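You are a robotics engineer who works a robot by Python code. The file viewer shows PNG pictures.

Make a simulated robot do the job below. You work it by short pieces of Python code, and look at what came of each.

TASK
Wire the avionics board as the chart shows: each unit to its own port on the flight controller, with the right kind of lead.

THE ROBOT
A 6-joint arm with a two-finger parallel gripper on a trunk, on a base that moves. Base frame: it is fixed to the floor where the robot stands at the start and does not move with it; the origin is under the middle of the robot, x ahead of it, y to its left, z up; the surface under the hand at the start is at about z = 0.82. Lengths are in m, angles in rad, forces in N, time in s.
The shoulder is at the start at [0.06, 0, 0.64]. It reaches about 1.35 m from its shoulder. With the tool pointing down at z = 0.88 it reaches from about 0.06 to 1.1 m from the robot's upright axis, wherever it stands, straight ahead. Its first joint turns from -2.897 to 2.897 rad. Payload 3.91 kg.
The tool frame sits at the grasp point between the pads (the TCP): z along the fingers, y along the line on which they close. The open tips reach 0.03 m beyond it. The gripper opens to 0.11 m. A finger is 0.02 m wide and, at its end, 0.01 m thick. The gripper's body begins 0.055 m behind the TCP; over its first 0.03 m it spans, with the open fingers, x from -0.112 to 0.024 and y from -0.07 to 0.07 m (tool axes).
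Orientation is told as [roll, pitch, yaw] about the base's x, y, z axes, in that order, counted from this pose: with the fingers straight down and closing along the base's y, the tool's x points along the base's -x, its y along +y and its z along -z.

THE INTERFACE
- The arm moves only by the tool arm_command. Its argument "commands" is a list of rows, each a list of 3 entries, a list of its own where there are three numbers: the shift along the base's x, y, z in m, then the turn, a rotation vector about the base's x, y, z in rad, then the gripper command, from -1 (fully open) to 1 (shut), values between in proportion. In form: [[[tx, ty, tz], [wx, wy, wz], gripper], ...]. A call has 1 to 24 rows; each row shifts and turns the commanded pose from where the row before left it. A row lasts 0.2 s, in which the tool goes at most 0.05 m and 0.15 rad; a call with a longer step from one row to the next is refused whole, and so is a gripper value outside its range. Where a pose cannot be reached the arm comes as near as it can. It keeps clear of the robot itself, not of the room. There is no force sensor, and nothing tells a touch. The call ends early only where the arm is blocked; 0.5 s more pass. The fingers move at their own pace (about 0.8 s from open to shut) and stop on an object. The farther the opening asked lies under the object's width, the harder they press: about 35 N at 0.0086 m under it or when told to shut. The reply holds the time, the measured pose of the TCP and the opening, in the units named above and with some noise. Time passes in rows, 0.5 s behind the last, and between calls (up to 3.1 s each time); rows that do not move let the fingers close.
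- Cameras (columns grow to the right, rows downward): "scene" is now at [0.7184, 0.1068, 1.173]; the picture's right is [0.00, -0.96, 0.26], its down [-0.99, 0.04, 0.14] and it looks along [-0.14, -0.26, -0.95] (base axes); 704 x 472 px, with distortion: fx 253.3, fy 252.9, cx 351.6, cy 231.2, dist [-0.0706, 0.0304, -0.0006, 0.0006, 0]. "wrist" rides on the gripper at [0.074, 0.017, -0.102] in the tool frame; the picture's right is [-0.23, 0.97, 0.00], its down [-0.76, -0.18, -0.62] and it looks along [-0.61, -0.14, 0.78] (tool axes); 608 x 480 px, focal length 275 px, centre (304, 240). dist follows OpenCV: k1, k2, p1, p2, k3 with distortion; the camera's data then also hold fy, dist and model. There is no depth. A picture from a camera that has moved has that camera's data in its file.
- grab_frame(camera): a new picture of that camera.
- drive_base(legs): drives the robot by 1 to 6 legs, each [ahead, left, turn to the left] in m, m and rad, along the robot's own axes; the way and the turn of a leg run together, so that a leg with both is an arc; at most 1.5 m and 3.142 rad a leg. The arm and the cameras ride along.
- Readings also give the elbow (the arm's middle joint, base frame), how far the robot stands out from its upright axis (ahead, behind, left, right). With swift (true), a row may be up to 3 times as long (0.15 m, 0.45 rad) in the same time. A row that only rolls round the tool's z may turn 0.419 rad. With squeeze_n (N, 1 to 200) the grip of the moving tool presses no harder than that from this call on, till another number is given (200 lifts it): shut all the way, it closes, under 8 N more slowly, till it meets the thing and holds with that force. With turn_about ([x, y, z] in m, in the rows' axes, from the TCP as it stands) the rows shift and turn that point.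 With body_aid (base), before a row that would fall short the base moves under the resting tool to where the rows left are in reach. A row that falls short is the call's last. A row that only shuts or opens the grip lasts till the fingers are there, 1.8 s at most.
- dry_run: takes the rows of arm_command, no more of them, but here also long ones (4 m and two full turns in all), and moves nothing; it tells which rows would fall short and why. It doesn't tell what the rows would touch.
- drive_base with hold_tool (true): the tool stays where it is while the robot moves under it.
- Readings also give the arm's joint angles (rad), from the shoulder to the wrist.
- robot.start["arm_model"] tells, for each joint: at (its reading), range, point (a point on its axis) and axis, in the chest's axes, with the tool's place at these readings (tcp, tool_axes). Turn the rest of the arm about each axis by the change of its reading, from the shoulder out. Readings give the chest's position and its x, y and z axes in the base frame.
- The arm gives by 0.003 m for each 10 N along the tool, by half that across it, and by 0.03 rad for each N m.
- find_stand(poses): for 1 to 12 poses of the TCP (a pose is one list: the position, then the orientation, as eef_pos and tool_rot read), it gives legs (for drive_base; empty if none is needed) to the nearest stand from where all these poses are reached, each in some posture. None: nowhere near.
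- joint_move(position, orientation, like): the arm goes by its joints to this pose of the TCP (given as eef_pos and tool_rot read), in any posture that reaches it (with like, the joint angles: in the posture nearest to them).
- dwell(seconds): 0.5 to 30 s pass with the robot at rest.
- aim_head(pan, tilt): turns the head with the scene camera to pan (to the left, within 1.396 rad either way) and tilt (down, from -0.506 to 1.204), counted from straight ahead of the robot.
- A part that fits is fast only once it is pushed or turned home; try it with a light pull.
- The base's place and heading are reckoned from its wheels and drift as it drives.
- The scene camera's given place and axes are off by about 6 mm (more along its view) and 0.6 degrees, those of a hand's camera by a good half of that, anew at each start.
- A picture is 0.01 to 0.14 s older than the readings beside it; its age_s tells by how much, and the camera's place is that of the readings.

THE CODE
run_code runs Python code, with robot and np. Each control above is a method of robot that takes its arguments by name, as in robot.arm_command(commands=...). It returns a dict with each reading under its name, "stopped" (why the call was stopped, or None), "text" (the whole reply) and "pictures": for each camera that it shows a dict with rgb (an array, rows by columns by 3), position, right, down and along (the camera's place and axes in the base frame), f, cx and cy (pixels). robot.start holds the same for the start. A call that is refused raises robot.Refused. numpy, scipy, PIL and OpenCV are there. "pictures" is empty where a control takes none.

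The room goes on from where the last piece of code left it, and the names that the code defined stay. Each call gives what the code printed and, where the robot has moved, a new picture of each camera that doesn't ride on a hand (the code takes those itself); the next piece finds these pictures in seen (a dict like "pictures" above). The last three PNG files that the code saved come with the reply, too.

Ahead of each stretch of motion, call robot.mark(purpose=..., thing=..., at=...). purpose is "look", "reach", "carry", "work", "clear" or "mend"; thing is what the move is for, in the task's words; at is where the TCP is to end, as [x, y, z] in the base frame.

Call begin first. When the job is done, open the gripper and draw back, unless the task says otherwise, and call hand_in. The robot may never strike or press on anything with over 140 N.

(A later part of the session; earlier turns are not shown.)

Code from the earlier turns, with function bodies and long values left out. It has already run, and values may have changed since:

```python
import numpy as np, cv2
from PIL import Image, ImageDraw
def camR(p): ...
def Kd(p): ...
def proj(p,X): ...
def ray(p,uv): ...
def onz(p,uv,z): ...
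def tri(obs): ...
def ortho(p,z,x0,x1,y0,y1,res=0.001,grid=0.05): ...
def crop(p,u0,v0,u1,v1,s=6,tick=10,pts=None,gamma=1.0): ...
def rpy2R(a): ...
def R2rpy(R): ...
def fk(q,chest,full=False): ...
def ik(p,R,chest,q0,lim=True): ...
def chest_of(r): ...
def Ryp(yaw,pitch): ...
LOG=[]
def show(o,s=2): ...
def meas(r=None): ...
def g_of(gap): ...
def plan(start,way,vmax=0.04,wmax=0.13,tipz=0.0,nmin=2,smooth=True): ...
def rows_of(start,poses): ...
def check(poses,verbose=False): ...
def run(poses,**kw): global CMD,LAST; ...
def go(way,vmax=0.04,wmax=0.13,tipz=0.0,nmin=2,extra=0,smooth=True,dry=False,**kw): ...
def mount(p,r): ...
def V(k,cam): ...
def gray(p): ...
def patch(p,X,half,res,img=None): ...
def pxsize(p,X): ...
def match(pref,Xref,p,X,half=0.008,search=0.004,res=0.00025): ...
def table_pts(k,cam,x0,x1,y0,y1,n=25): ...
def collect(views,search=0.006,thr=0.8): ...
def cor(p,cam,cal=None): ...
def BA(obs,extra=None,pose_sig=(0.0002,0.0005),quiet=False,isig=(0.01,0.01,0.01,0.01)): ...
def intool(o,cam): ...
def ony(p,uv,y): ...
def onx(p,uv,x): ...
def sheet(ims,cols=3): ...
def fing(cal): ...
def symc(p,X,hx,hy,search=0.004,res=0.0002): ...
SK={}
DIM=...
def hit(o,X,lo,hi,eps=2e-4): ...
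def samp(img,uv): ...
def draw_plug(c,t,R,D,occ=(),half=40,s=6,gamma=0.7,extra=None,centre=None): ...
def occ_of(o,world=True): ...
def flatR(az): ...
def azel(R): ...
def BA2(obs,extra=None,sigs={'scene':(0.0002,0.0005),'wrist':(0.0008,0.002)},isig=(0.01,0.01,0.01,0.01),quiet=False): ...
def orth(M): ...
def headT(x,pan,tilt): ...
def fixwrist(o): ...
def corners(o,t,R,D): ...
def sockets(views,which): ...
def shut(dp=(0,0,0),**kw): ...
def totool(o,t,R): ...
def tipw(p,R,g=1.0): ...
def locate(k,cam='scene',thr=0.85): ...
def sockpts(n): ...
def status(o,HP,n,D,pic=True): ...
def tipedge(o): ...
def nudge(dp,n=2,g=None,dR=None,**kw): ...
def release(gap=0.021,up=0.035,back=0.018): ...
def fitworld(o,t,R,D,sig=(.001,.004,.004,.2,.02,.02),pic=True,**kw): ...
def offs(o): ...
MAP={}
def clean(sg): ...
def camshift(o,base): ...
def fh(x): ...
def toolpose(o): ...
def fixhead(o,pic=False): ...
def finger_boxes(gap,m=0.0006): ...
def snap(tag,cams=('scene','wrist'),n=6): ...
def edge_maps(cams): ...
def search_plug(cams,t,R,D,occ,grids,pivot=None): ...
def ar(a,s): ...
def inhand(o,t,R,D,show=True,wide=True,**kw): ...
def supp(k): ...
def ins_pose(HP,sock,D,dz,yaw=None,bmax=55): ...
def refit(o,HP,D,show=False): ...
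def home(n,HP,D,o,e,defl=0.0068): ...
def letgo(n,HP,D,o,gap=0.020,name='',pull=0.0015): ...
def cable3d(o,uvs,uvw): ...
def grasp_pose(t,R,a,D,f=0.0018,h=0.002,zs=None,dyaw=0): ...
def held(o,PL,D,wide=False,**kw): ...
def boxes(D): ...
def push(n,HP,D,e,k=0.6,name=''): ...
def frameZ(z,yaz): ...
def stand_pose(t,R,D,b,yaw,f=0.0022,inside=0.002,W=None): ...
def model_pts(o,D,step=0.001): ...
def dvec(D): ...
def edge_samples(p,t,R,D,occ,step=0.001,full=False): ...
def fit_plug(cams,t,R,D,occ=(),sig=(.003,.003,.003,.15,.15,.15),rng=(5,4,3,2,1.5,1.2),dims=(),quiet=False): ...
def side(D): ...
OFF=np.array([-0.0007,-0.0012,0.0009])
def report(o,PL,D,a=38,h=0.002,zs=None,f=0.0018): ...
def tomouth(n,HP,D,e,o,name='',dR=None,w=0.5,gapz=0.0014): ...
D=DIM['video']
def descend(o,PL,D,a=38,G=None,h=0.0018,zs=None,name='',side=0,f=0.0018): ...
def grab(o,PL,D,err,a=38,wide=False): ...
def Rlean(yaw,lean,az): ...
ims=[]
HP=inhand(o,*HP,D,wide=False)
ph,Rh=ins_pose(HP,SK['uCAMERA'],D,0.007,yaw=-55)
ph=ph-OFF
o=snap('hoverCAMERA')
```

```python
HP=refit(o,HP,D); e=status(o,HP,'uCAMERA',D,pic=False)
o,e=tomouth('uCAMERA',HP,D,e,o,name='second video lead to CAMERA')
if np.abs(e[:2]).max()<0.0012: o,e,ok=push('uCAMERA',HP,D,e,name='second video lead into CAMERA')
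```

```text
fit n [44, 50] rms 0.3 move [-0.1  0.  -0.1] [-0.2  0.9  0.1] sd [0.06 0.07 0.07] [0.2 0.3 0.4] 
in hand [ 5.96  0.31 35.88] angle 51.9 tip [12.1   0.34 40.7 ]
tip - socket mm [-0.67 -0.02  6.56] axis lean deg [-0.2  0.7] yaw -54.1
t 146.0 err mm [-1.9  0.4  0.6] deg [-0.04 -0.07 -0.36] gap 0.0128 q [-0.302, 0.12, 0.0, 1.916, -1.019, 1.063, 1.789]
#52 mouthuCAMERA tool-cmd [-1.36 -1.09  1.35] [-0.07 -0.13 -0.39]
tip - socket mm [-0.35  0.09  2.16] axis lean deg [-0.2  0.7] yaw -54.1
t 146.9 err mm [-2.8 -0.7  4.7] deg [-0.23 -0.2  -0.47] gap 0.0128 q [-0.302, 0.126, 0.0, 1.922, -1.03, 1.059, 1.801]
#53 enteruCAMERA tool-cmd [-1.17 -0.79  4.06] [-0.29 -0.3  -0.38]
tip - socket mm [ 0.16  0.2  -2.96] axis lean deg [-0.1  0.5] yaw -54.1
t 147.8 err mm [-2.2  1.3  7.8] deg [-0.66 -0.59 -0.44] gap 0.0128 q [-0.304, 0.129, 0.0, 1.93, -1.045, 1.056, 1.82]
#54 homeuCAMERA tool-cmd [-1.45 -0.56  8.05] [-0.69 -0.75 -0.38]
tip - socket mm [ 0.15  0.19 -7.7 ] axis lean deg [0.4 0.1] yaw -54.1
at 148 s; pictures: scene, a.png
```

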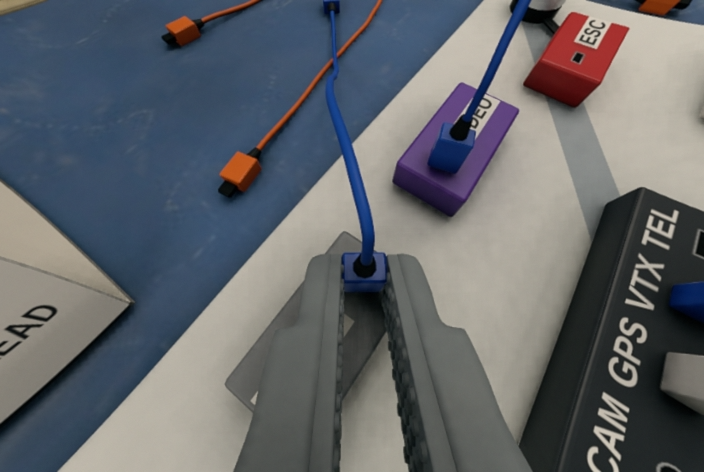

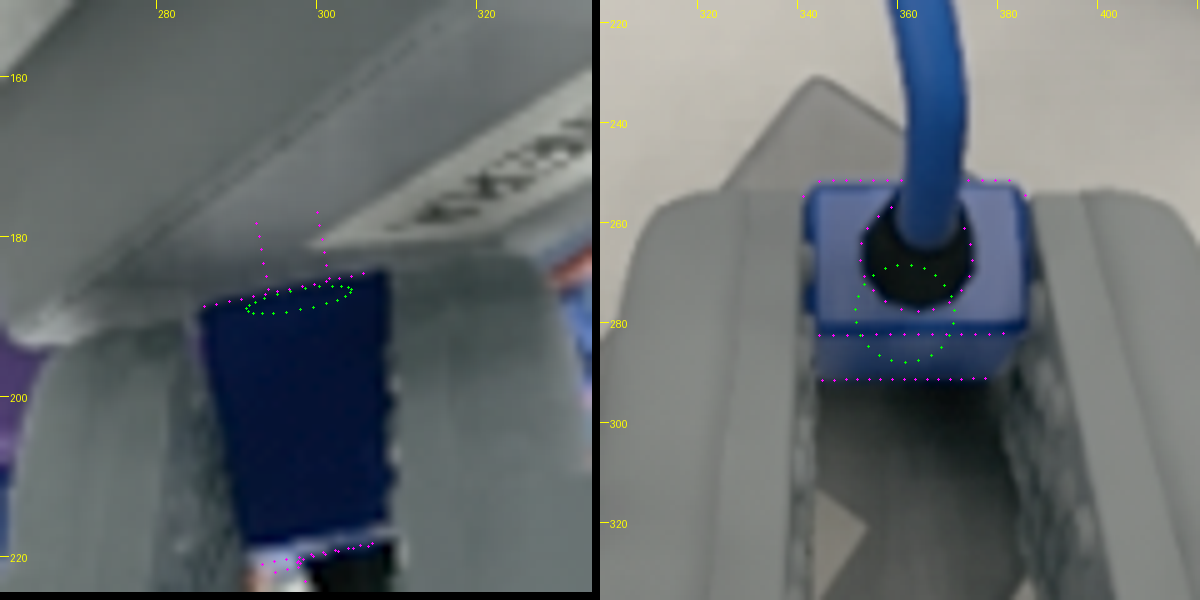

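```python
def find_flat(k,uv,az,D,cam='scene',z=0.8254,span=30,pic=True):
    p=V(k,cam); R=flatR(az); c=onz(p,[uv],z+0.002)[0]; c[2]=z
    t,R,sc=search_plug([p],c+R[:,2]*0.009,R,D,[],{1:ar(.004,.0007),2:ar(.006,.001),3:np.radians(ar(span,3))})
    t,R=fit_plug([p],t,R,D,sig=(.0003,.003,.003,.1,.01,.01),rng=(2,1.5,1.2)); print('found',(t*1e3).round(1),azel(R),round(sc,2))
    if pic: draw_plug(p,t,R,D,half=25,s=6).save('b.png')
    return t,R
PL=find_flat(51,(331,17),-48,D)
out=letgo('uCAMERA',HP,D,o,gap=0.022,name='second video lead at CAMERA')
pg,Rg=grasp_pose(*PL,38,D); G=g_of(0.026); yaw=np.degrees(R2rpy(Rg))[2]; print(pg,yaw)
robot.mark(purpose='reach',thing='other plug of the second video lead',at=[float(v) for v in pg])
go([out,tipw([0.63,-0.16,0.965],Ryp(-35,-32),G),tipw([0.70,-0.25,0.99],Ryp(25,-8),G),tipw([0.74,-0.32,0.955],Ryp(85,15),G),(pg+[-0.004,0.004,0.04]-OFF,Rg,G)],tipz=0.03,wmax=0.14,extra=1)
o=snap('hoverB2b'); PL=fitworld(o,*PL,D); show({'wrist':o['wrist']},1)
```

```text
fit n [127] rms 0.34 move [-0.2  0.1  0.4] [ 0.3 -0.1 -0.4] sd [0.29 0.16 0.62] [0.6 0.4 0.5] 
found [ 774.8 -354.4  825.2] [-44.7  -0.1   0.4] 0.69
t 148.7 err mm [-1.6  0.8 -0.3] deg [ 0.05  0.3  -0.56] gap 0.0128 q [-0.302, 0.129, 0.0, 1.922, -1.023, 1.059, 1.799]
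#55 pulluCAMERA tool-cmd [-0.76 -0.81  0.07] [-0.07  0.23 -0.6 ]
tip - socket mm [ 0.17  0.26 -7.59] axis lean deg [-0.6  0.7] yaw -54.3
t 149.3 err mm [-0.8 -0.7  1.4] deg [-0.07 -0.14 -0.03] gap 0.0217 q [-0.3, 0.127, 0.0, 1.925, -1.031, 1.051, 1.803]
[ 0.75526739 -0.33492791  0.85136639] 135.27540770479382
rows 30 margin [2.54 1.52 0.64 1.83 0.45 0.93] maxstep [0.05 0.04 0.06 0.17 0.12 0.23] end [ 0.06  0.3   0.    1.62 -0.61  0.8  -2.07]
t 156.3 err mm [ 0.1 -2.   0.5] deg [0.37 0.05 0.  ] gap 0.0253 q [0.059, 0.291, 0.0, 1.618, -0.599, 0.799, -2.082]
#56 hoverB2b tool-cmd [ 0.17 -2.27  0.45] [0.42 0.09 0.02]
fit n [83, 103] rms 0.3 move [1.1 1.2 3.2] [-6.   1.   3.4] sd [0.16 0.06 0.19] [0.3 0.5 0.5] 
plug [ 776.3 -357.5  826.3] [-50.7   0.8  -3.1]
at 156 s; pictures: scene, b.png, a.png, w.png
```

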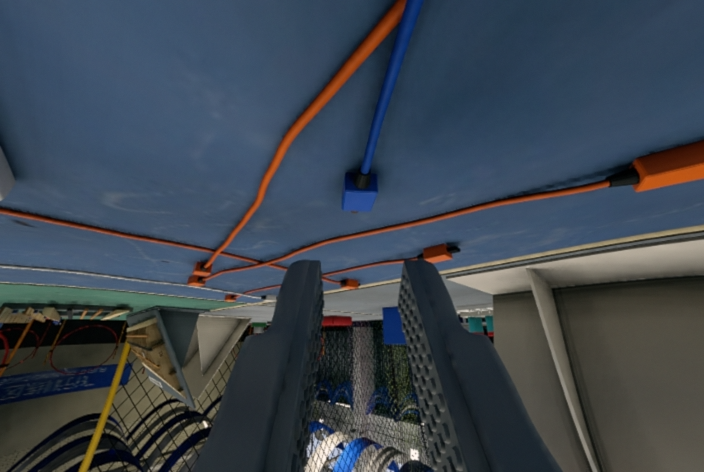

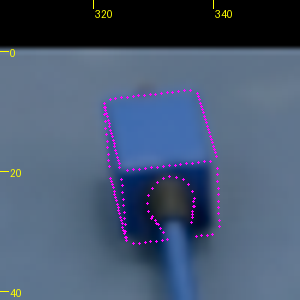

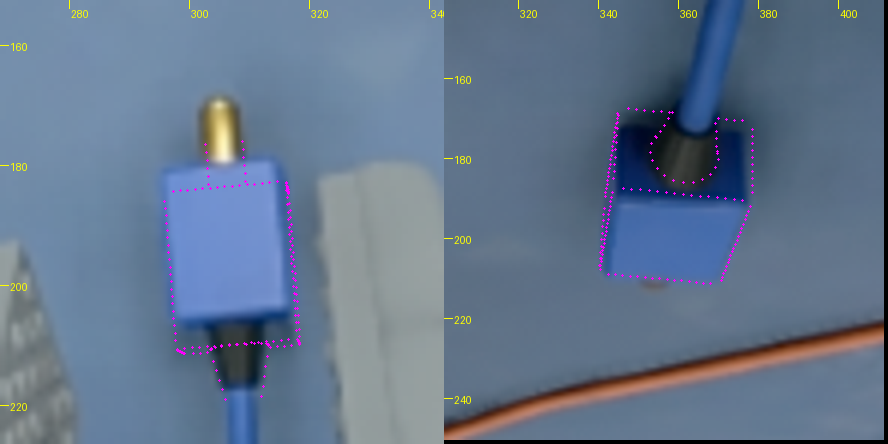

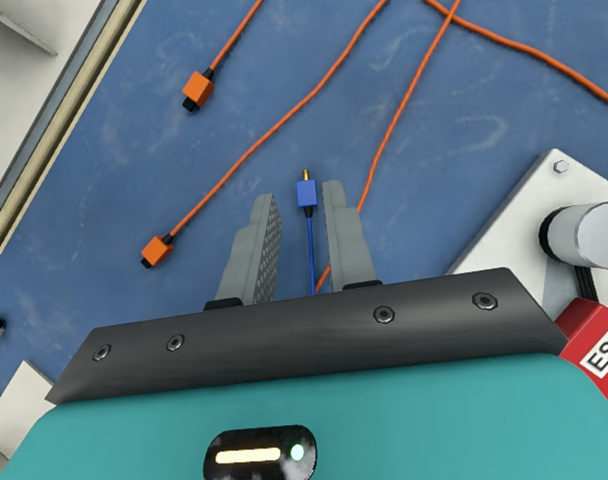

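```python
def refind(o,PL,D,rad=0.010,span=15,pic=True):
    cams=[cor(o[c],c) for c in ('wrist','scene')]; occ=occ_of(o); t=PL[0].copy(); R=flatR(azel(PL[1])[0])
    t,R,sc=search_plug(cams,t,R,D,occ,{1:ar(rad,.0007),2:ar(rad,.0007),3:np.radians(ar(span,3))})
    return fitworld(o,t,R,D,rng=(2.5,2,1.5,1.2),pic=pic)
PL=refind(o,(np.r_[PL[0][:2],0.8254],PL[1]),D); Image.open('a.png').save('b.png')
o,PL,err=descend(o,PL,D,h=0.0025,name='other plug of the second video lead',f=0.002)
```

```text
fit n [113, 115] rms 0.4 move [-0.6 -0.4  0.8] [ 0.5 -0.1  4.2] sd [0.12 0.07 0.11] [0.3 0.5 0.5] 
plug [ 778.9 -359.8  824.8] [-50.2  -0.1  -4.2]
rows 5 margin [2.8  1.71 0.95 2.19 1.18 0.92] maxstep [0.   0.02 0.01 0.02 0.01 0.05] end [ 0.05  0.35  0.    1.62 -0.68  0.81 -1.93]
t 157.7 err mm [1.  0.7 1.2] deg [ 0.3   0.01 -0.31] gap 0.0253 q [0.052, 0.34, 0.0, 1.62, -0.672, 0.815, -1.923]
#57 down tool-cmd [1.19 0.42 1.25] [ 0.32 -0.09 -0.31]
fit n [112, 80] rms 0.35 move [ 0.4 -0.4  0.6] [ 0.9 -0.7 -4.4] sd [0.06 0.08 0.08] [0.3 0.3 0.5] 
plug [ 779.5 -360.   825.2] [-49.3  -0.8   0.2]
c1: s -0.6 depth 7.2 side -2.3 | c2 behind front 3.3 | z of c1 823.1
off [1.2 2.6 0.3] yaw off -1.2
at 158 s; pictures: scene, b.png, a.png
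```

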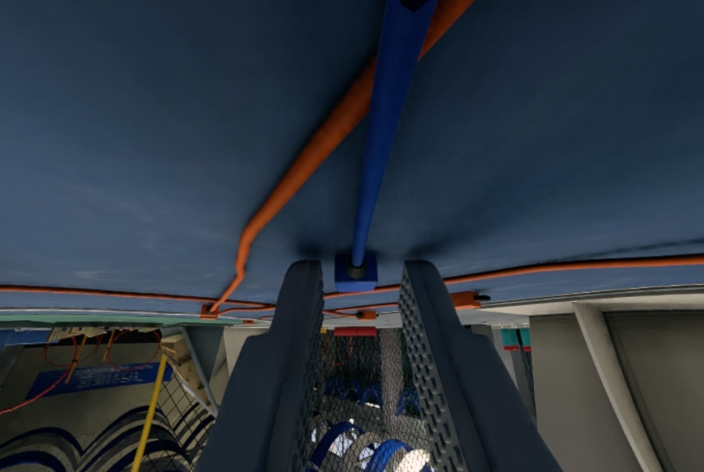

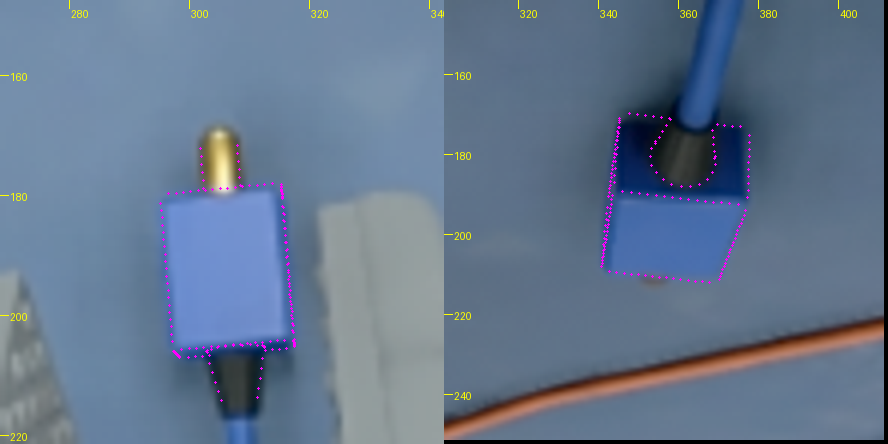

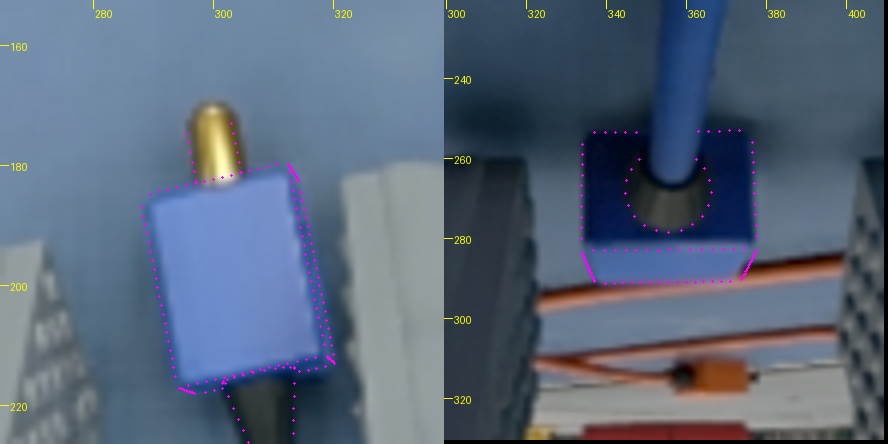

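```python
o,HP=grab(o,PL,D,err)
```

```text
t 158.4 err mm [-0.8 -0.1  1.5] deg [ 0.3   0.01 -0.31] gap 0.0129 q [0.056, 0.339, 0.0, 1.623, -0.668, 0.813, -1.927]
#58 shut tool-cmd [ 0.81 -0.32  1.28] [ 0.34 -0.02 -0.29]
expected angle 51.5 [ 5.4  0.  38.3]
fit n [47, 40] rms 0.29 move [ 0.1  0.5 -0.2] [-0.2 -0.9  0.3] sd [0.08 0.08 0.09] [0.3 0.3 0.6] 
in hand [ 6.4   0.47 38.12] angle 50.6 side tilt 0.2 twist 0.3 tip [12.42  0.5  43.08]
c1: s -0.0 depth 8.2 side -0.0 | c2 behind front 2.9 | z of c1 823.1
at 158 s; pictures: scene, a.png
```

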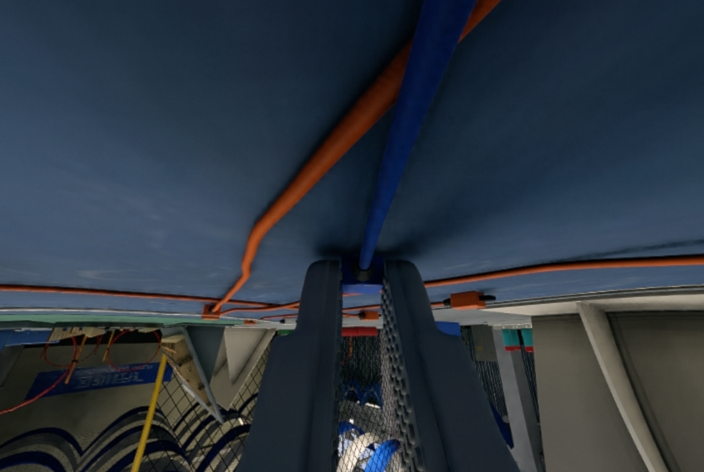

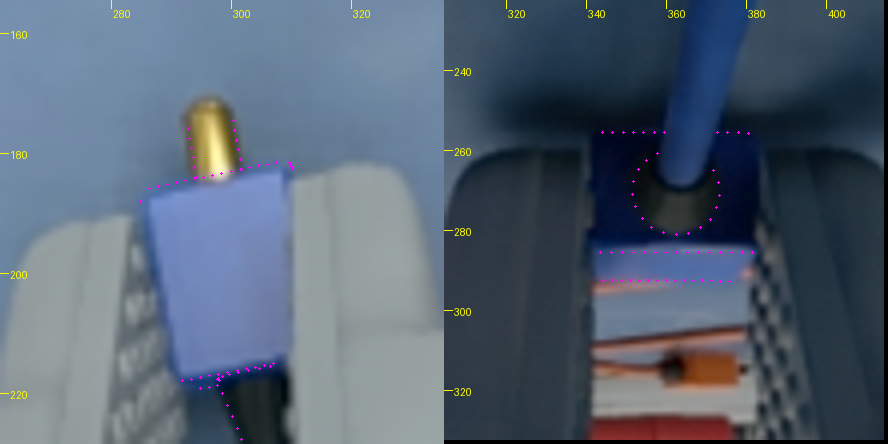

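```python
ph,Rh=ins_pose(HP,SK['CAM'],D,0.010); ph=ph-OFF
robot.mark(purpose='carry',thing='second video lead to CAM',at=[float(v) for v in ph])
go([tipw([0.76,-0.34,0.89],Ryp(126,27)),tipw([0.70,-0.265,1.01],Ryp(92,5)),tipw([0.61,-0.185,1.05],Ryp(45,-18)),tipw([0.52,-0.162,0.99],Ryp(5,-40)),(ph+[-0.006,0.002,0.045],Rh,1.0),(ph,Rh,1.0)],tipz=0.03,vmax=0.035,wmax=0.14,extra=1)
o=snap('hoverCAM'); show({'wrist':o['wrist']},1); HP=refit(o,HP,D); e=status(o,HP,'CAM',D)
```

```text
rows 25 margin [2.77 1.19 0.3  2.19 0.42 0.92] maxstep [0.03 0.06 0.11 0.19 0.16 0.22] end [-0.09 -0.23  0.    2.26 -0.36  0.25  0.42]
t 164.3 err mm [-0.7  0.5  0.9] deg [ 0.21 -0.26 -0.35] gap 0.0126 q [-0.091, -0.237, 0.0, 2.262, -0.372, 0.25, 0.44]
#59 hoverCAM tool-cmd [ 0.29 -1.04  0.91] [ 0.23 -0.23 -0.28]
fit n [43, 49] rms 0.28 move [ 0.3 -0.1 -0.5] [ 0.3  1.5 -0. ] sd [0.06 0.07 0.07] [0.2 0.3 0.4] 
in hand [ 6.2   0.4  37.55] angle 52.1 tip [12.36  0.39 42.34]
tip - socket mm [ 0.61  0.09 10.63] axis lean deg [-1.3  0.2] yaw -0.5
at 164 s; pictures: scene, w.png, a.png
```

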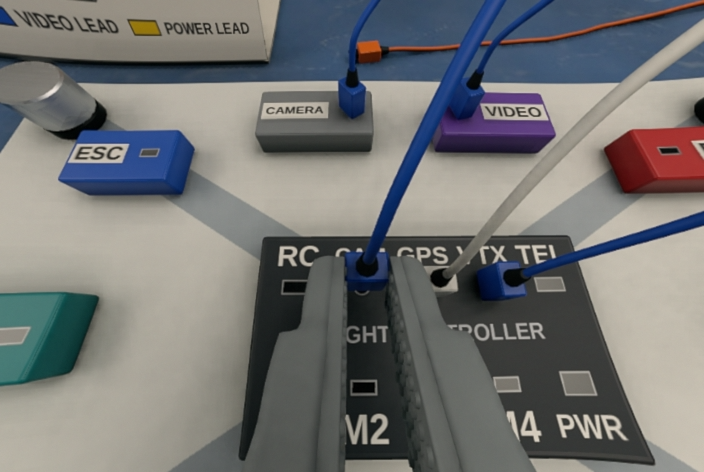

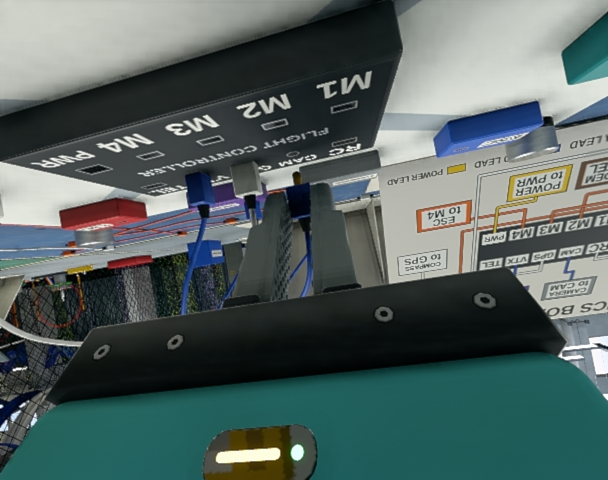

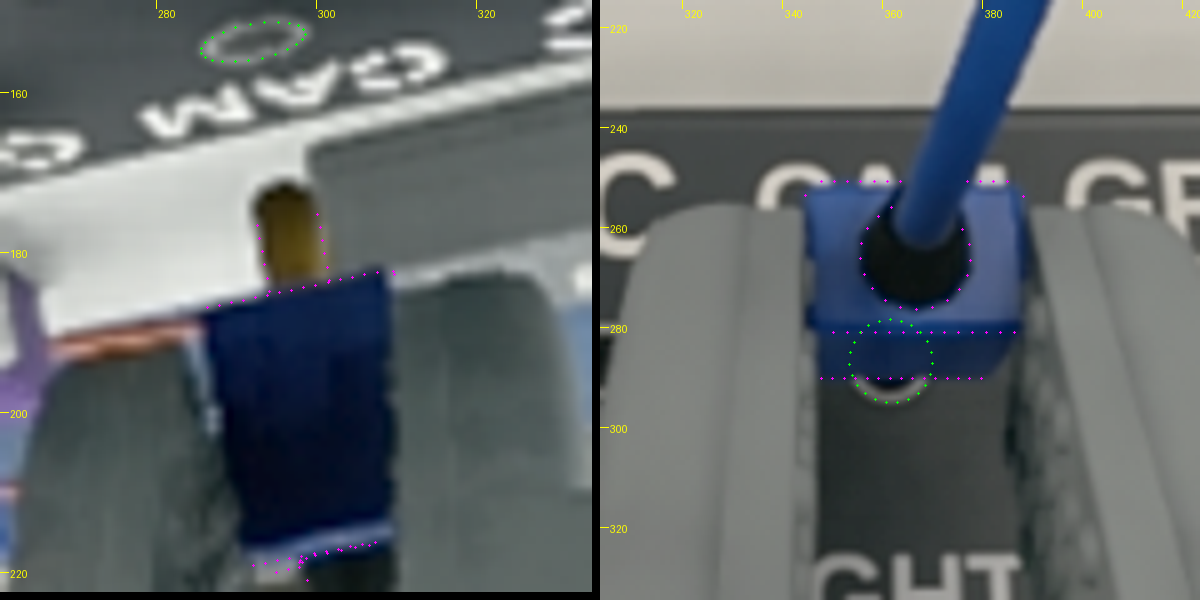

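```python
import inspect
print(e, len(LOG))
o,e=tomouth('CAM',HP,D,e,o,name='blue video lead, CAM plug')
print(e*1000)
```

```text
[0.00061021 0.00009262 0.0106285 ] 60
t 165.4 err mm [-1.7 -0.6  0.1] deg [ 0.36 -0.26 -0.23] gap 0.0126 q [-0.089, -0.232, 0.0, 2.278, -0.386, 0.229, 0.454]
#60 mouthCAM tool-cmd [-0.26 -1.16  0.73] [ 0.38 -0.26 -0.17]
tip - socket mm [-0.04  0.1   1.24] axis lean deg [-1.3  0.3] yaw -0.4
[-0.03811228  0.10040239  1.23692953]
at 165 s; pictures: scene, a.png
```

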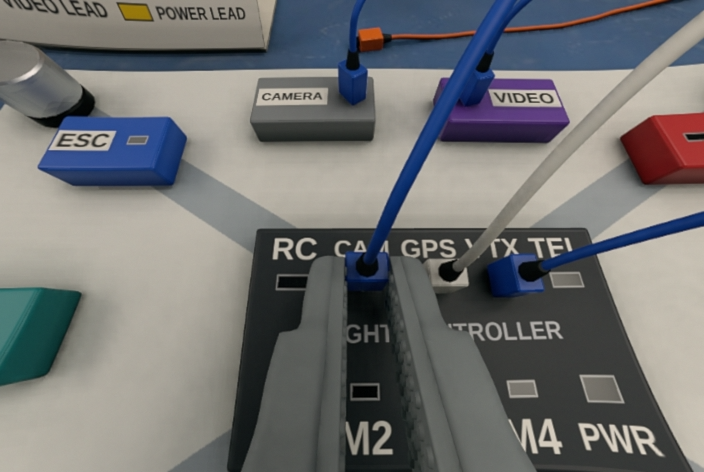

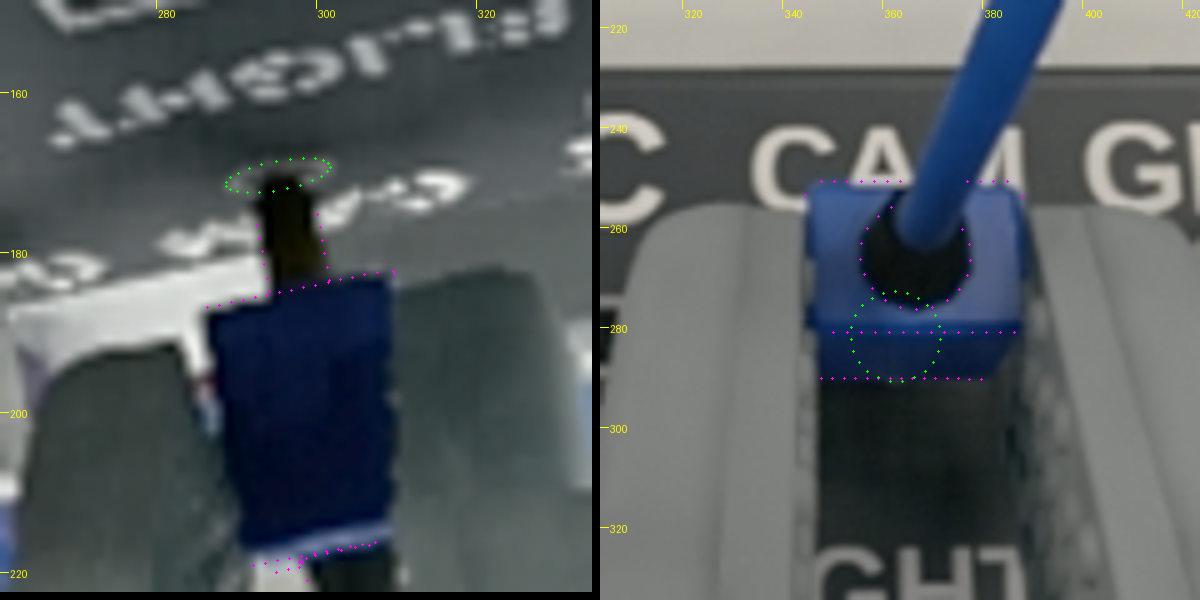

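```python
o,e,ok=push('CAM',HP,D,e,name='blue video lead, CAM plug')
print(ok,e*1000)
```

```text
t 166.4 err mm [-1.3  0.6  3.2] deg [ 0.35 -0.49 -0.22] gap 0.0126 q [-0.089, -0.229, 0.0, 2.285, -0.41, 0.215, 0.48]
#61 enterCAM tool-cmd [-0.4  -0.92  3.73] [ 0.37 -0.51 -0.15]
tip - socket mm [ 0.01  0.28 -2.7 ] axis lean deg [-1.   0.3] yaw -0.4
t 167.3 err mm [-1.1  0.9  8.8] deg [ 0.33 -1.29 -0.11] gap 0.0126 q [-0.089, -0.225, 0.0, 2.297, -0.468, 0.188, 0.538]
#62 homeCAM tool-cmd [-0.9  -1.    7.98] [ 0.4  -1.27 -0.1 ]
tip - socket mm [-0.02  0.25 -7.68] axis lean deg [-0.2  0.3] yaw -0.4
True [-0.02177205  0.24888306 -7.67652469]
at 167 s; pictures: scene, a.png
```

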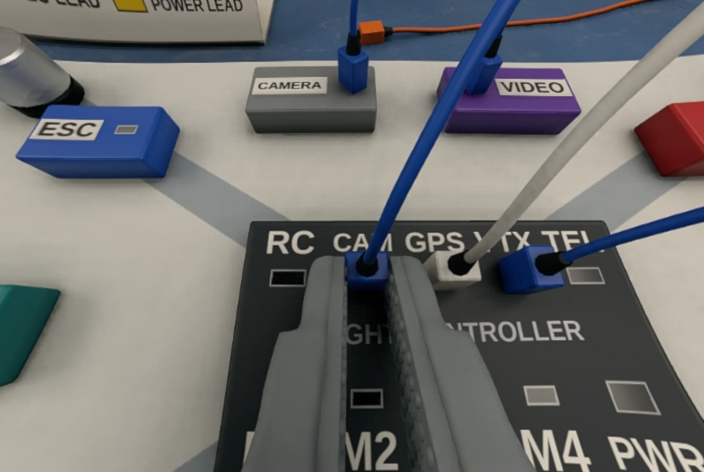

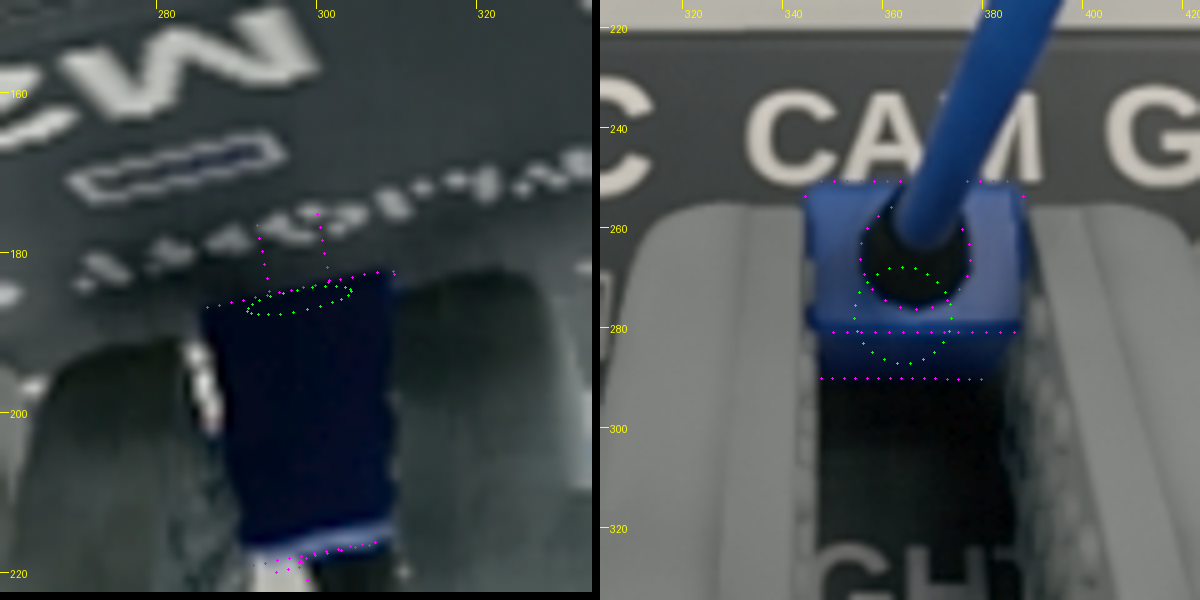

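```python
out=letgo('CAM',HP,D,o,gap=0.019,name='blue video lead, CAM plug')
G=g_of(0.024)
if out is not None:
    go([out,tipw([0.44,-0.19,0.945],Ryp(0,-47),G)])
    o=snap('afterCAM',n=3); show(o,1.5)
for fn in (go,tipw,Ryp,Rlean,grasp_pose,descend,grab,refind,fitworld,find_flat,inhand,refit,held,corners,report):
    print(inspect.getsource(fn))
```

```text
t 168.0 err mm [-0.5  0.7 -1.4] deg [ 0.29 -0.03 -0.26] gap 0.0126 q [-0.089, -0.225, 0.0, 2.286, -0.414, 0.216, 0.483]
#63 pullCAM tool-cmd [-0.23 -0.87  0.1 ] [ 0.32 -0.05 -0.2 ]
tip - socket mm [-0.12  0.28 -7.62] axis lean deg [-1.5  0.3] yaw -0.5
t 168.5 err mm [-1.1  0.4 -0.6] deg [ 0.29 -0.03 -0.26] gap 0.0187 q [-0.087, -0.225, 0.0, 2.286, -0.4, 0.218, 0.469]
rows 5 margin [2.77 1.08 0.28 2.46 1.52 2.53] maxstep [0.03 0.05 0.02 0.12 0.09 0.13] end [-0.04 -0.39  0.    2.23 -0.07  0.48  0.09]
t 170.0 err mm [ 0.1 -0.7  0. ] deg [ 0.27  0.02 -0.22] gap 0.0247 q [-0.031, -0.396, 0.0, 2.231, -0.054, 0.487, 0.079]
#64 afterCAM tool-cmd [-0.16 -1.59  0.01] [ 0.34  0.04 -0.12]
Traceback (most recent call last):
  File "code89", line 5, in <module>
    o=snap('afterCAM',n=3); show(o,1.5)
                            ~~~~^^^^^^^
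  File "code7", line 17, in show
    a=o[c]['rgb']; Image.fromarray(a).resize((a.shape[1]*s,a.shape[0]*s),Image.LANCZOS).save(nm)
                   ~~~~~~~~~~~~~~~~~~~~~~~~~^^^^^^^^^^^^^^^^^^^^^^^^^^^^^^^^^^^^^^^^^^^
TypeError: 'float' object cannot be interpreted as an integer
at 170 s; pictures: scene
```

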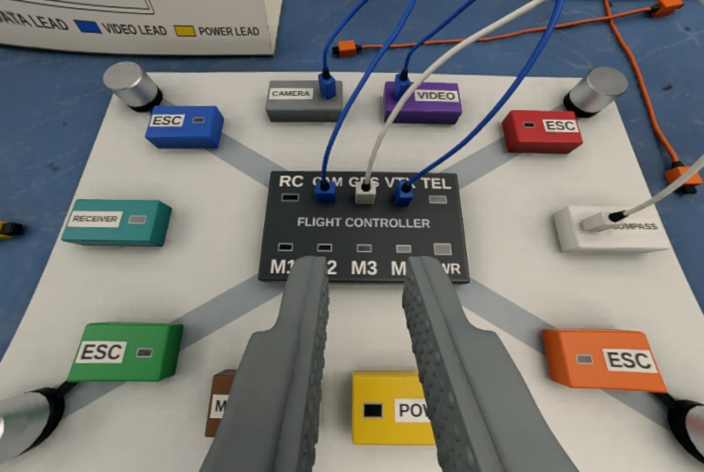

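```python
show(o,2)
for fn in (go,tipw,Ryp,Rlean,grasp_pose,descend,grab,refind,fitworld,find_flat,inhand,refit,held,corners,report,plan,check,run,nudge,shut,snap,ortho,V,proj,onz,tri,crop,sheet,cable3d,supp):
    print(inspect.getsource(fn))
print(DIM); print({k:(v*1000).round(1).tolist() for k,v in SK.items()})
print([(i,l.get('tag')) for i,l in enumerate(LOG)])
```

```text
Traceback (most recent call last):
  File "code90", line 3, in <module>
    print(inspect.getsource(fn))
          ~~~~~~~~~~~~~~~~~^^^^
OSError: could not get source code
at 170 s; pictures: s.png, w.png
```

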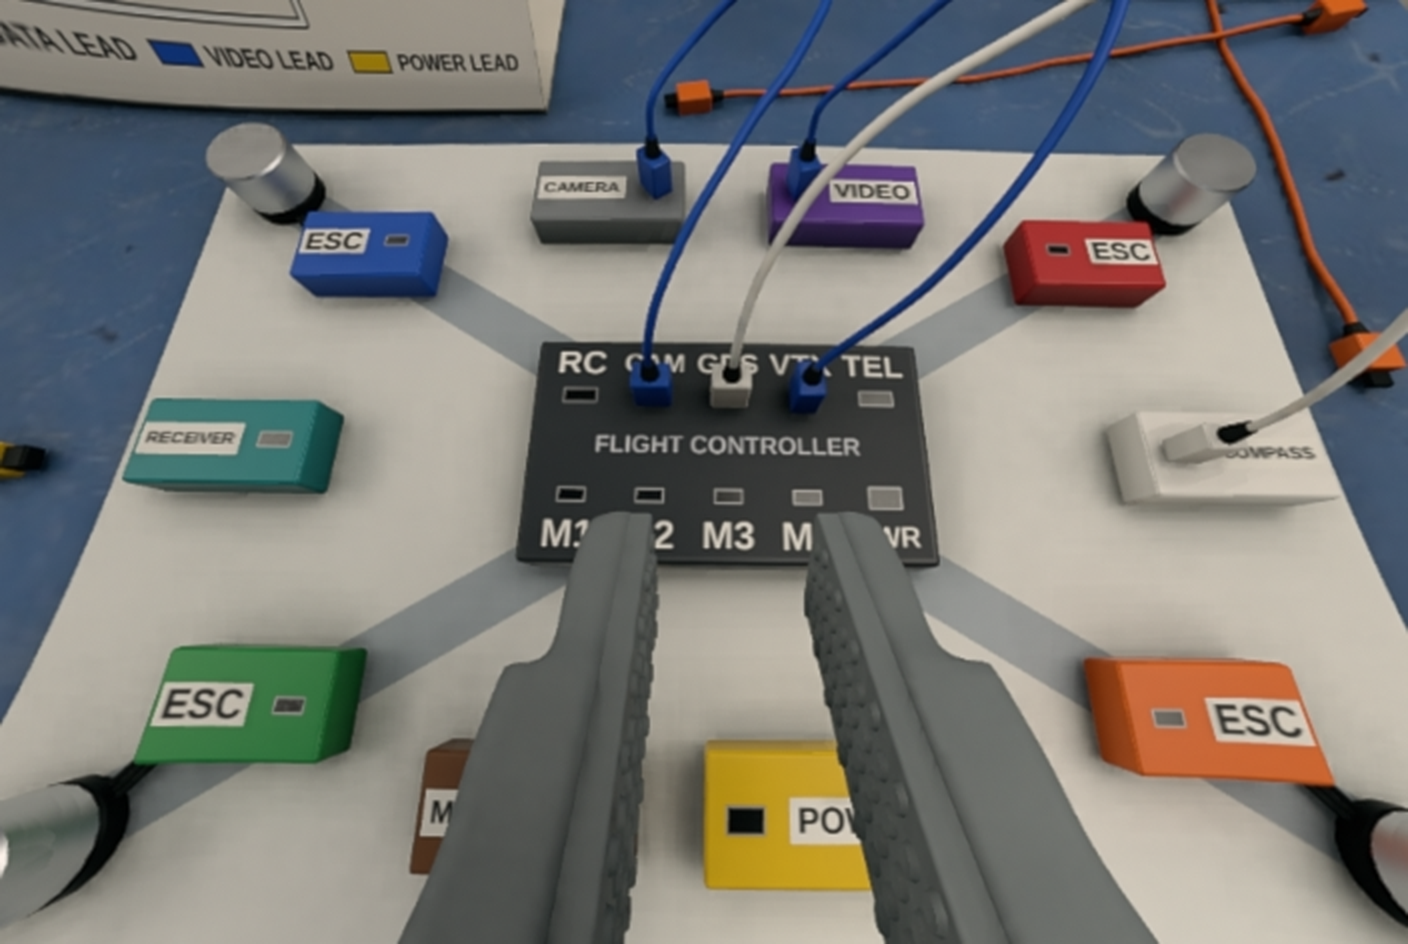

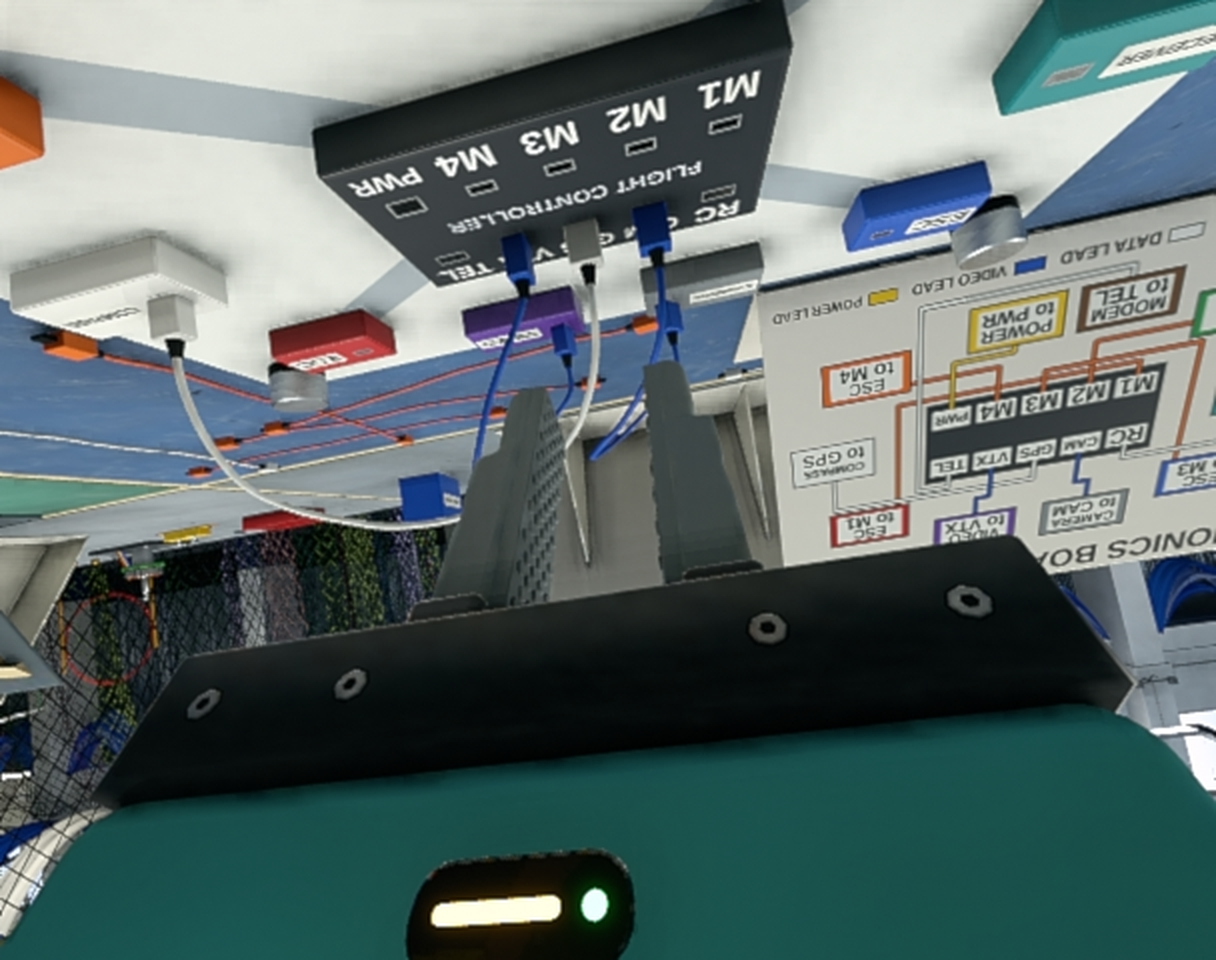

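```python
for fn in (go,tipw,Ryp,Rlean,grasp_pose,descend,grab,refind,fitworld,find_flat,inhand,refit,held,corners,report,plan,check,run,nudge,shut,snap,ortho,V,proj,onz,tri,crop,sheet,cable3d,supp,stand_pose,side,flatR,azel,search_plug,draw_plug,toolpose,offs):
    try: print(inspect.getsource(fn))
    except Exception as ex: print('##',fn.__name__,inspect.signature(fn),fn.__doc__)
print(DIM); print({k:(v*1000).round(1).tolist() for k,v in SK.items()})
print(LOG[-1].keys())
print([(i,l.get('tag')) for i,l in enumerate(LOG)])
print({k:(v[0].round(4).tolist(),np.round(azel(v[1]),1).tolist(),v[2]) for k,v in MAP.items()})
```

```text
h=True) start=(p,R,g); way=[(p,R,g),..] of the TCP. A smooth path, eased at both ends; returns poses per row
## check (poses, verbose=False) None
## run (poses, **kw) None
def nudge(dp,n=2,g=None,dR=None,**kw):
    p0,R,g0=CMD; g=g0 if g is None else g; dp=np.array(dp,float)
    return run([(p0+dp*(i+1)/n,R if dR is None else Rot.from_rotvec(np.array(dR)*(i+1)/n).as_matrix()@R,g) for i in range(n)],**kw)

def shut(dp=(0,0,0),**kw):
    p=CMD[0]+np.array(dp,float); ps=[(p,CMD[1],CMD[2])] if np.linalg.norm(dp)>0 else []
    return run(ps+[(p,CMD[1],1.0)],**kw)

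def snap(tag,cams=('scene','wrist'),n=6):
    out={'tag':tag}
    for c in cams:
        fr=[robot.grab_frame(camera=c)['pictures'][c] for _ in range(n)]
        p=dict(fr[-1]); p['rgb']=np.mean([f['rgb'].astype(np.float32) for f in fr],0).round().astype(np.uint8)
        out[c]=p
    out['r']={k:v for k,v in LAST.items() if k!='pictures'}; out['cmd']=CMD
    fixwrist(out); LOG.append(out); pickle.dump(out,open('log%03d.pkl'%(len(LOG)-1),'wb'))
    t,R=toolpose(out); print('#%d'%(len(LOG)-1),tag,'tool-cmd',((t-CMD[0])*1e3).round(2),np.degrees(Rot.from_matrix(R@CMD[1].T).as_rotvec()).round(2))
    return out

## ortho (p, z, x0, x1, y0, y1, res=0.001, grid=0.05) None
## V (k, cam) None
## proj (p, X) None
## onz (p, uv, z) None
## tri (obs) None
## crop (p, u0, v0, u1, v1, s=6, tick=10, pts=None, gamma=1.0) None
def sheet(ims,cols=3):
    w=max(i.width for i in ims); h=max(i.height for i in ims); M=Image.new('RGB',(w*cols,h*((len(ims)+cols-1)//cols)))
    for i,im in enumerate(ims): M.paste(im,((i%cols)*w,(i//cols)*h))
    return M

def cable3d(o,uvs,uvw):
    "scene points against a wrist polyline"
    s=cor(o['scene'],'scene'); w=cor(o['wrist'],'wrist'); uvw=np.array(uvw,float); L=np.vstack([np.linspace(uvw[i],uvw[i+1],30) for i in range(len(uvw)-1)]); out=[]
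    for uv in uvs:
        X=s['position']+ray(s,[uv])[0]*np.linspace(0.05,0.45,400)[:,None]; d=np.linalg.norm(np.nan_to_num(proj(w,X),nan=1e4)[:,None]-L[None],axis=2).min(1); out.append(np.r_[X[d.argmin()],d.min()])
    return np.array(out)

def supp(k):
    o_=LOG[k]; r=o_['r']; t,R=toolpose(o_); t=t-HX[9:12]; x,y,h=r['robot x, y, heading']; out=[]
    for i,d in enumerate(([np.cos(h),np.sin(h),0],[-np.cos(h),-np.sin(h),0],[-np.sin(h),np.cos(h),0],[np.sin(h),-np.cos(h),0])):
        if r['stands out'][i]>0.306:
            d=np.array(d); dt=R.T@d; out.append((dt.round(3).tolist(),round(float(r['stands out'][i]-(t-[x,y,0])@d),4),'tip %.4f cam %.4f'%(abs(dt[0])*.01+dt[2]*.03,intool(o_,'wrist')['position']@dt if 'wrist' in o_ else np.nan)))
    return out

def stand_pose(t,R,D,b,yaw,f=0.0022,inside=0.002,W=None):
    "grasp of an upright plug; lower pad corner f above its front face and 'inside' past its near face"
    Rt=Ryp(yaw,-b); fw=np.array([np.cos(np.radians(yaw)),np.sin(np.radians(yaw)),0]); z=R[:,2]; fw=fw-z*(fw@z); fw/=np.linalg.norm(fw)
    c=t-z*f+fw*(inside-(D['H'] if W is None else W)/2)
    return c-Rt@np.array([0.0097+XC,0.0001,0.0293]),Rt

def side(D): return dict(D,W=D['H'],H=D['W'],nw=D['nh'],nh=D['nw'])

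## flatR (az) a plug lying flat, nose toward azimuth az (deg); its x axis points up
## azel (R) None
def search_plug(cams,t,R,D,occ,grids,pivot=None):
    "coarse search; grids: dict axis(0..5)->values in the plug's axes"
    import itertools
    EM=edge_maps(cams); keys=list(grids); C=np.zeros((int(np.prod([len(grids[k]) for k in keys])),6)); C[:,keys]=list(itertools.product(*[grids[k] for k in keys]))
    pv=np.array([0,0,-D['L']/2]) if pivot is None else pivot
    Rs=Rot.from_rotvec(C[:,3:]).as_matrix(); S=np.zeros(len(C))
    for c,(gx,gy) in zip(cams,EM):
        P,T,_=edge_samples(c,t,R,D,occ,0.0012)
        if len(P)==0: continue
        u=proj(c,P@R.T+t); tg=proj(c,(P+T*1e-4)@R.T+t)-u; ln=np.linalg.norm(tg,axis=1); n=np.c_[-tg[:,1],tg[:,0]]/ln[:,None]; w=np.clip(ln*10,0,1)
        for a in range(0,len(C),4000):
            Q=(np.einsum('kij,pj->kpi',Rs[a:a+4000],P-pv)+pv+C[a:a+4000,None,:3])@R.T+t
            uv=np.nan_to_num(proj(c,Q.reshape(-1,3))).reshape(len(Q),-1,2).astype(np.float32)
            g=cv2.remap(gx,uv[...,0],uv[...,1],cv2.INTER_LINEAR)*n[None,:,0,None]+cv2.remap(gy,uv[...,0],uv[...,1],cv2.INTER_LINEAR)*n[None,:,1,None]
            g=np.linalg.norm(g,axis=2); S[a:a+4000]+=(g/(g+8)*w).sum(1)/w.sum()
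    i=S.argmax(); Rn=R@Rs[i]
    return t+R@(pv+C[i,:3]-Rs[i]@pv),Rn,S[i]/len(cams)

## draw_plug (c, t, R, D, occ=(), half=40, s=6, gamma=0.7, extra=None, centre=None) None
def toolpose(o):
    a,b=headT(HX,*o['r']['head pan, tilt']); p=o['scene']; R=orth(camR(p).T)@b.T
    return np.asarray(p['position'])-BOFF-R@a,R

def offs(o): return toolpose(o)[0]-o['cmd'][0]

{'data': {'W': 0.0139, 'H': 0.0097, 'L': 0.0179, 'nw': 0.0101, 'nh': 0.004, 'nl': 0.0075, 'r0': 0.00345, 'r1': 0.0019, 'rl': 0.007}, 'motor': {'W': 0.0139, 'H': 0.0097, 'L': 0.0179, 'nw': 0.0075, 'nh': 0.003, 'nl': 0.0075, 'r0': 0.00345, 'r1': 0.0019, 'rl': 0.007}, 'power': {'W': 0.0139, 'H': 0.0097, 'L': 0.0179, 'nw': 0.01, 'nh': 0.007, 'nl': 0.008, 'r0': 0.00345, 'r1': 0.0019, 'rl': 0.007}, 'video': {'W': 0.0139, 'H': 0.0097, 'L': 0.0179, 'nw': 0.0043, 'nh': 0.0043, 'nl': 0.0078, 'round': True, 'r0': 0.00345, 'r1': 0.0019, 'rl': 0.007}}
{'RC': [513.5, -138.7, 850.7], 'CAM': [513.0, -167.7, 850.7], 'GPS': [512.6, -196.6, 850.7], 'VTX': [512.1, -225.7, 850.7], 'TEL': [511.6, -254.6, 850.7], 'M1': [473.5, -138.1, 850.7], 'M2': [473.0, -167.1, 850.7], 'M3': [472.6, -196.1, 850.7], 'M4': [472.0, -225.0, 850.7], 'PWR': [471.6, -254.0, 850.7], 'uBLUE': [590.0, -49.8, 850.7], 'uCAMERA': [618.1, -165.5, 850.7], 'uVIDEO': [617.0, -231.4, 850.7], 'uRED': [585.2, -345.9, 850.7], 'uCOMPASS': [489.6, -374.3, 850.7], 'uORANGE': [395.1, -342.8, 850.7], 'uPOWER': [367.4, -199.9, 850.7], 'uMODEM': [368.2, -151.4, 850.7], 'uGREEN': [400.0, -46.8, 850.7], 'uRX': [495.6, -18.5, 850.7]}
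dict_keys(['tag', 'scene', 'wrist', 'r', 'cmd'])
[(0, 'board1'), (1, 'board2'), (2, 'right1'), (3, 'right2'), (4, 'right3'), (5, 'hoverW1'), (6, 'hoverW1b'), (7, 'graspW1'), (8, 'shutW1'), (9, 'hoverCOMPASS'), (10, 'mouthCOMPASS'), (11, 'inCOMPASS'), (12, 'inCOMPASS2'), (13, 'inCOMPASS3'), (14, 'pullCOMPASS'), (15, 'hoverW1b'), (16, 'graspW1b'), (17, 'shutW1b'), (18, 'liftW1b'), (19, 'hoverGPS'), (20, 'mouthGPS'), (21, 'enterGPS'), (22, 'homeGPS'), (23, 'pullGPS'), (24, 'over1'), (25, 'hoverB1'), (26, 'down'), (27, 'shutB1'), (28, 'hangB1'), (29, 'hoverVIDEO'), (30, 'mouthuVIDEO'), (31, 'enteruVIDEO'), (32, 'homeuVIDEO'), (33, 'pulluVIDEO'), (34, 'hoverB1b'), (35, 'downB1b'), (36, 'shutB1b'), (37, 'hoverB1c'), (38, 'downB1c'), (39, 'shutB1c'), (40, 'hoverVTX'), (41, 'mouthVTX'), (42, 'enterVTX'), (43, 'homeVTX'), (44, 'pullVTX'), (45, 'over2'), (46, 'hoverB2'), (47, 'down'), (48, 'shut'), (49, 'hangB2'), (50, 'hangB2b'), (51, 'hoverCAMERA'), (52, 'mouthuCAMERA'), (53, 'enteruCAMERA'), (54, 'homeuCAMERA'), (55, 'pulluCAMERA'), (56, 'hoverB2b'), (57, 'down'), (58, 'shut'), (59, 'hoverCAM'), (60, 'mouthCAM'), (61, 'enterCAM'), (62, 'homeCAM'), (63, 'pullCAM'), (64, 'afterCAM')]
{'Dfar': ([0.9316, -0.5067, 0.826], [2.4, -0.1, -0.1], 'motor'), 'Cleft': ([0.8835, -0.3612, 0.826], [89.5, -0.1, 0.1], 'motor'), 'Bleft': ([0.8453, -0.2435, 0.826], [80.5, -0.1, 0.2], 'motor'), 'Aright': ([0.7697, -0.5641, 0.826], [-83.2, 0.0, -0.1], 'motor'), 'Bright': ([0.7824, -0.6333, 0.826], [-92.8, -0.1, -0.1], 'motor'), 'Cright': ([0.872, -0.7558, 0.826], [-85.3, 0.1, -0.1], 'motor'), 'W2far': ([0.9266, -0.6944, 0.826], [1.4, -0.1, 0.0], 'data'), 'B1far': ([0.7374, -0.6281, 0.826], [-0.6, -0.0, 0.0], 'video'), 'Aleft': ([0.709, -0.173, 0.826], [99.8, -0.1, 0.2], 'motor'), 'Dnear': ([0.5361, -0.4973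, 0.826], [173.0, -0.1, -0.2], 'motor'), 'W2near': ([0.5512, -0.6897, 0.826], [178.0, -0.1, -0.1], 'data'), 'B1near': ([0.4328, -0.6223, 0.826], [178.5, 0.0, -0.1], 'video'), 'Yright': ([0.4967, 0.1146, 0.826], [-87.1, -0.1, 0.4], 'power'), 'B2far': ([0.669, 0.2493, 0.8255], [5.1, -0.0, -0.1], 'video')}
at 170 s; pictures: none, as the robot has not moved
```

```python
show(LOG[45],2)
```

```text
## go (way, vmax=0.04, wmax=0.13, tipz=0.0, nmin=2, extra=0, smooth=True, dry=False, **kw) None
## Ryp (yaw, pitch) degrees; pitch>0: fingers lean away from the head side (head low); pitch<0: head on top
at 170 s; pictures: s.png, w.png
```

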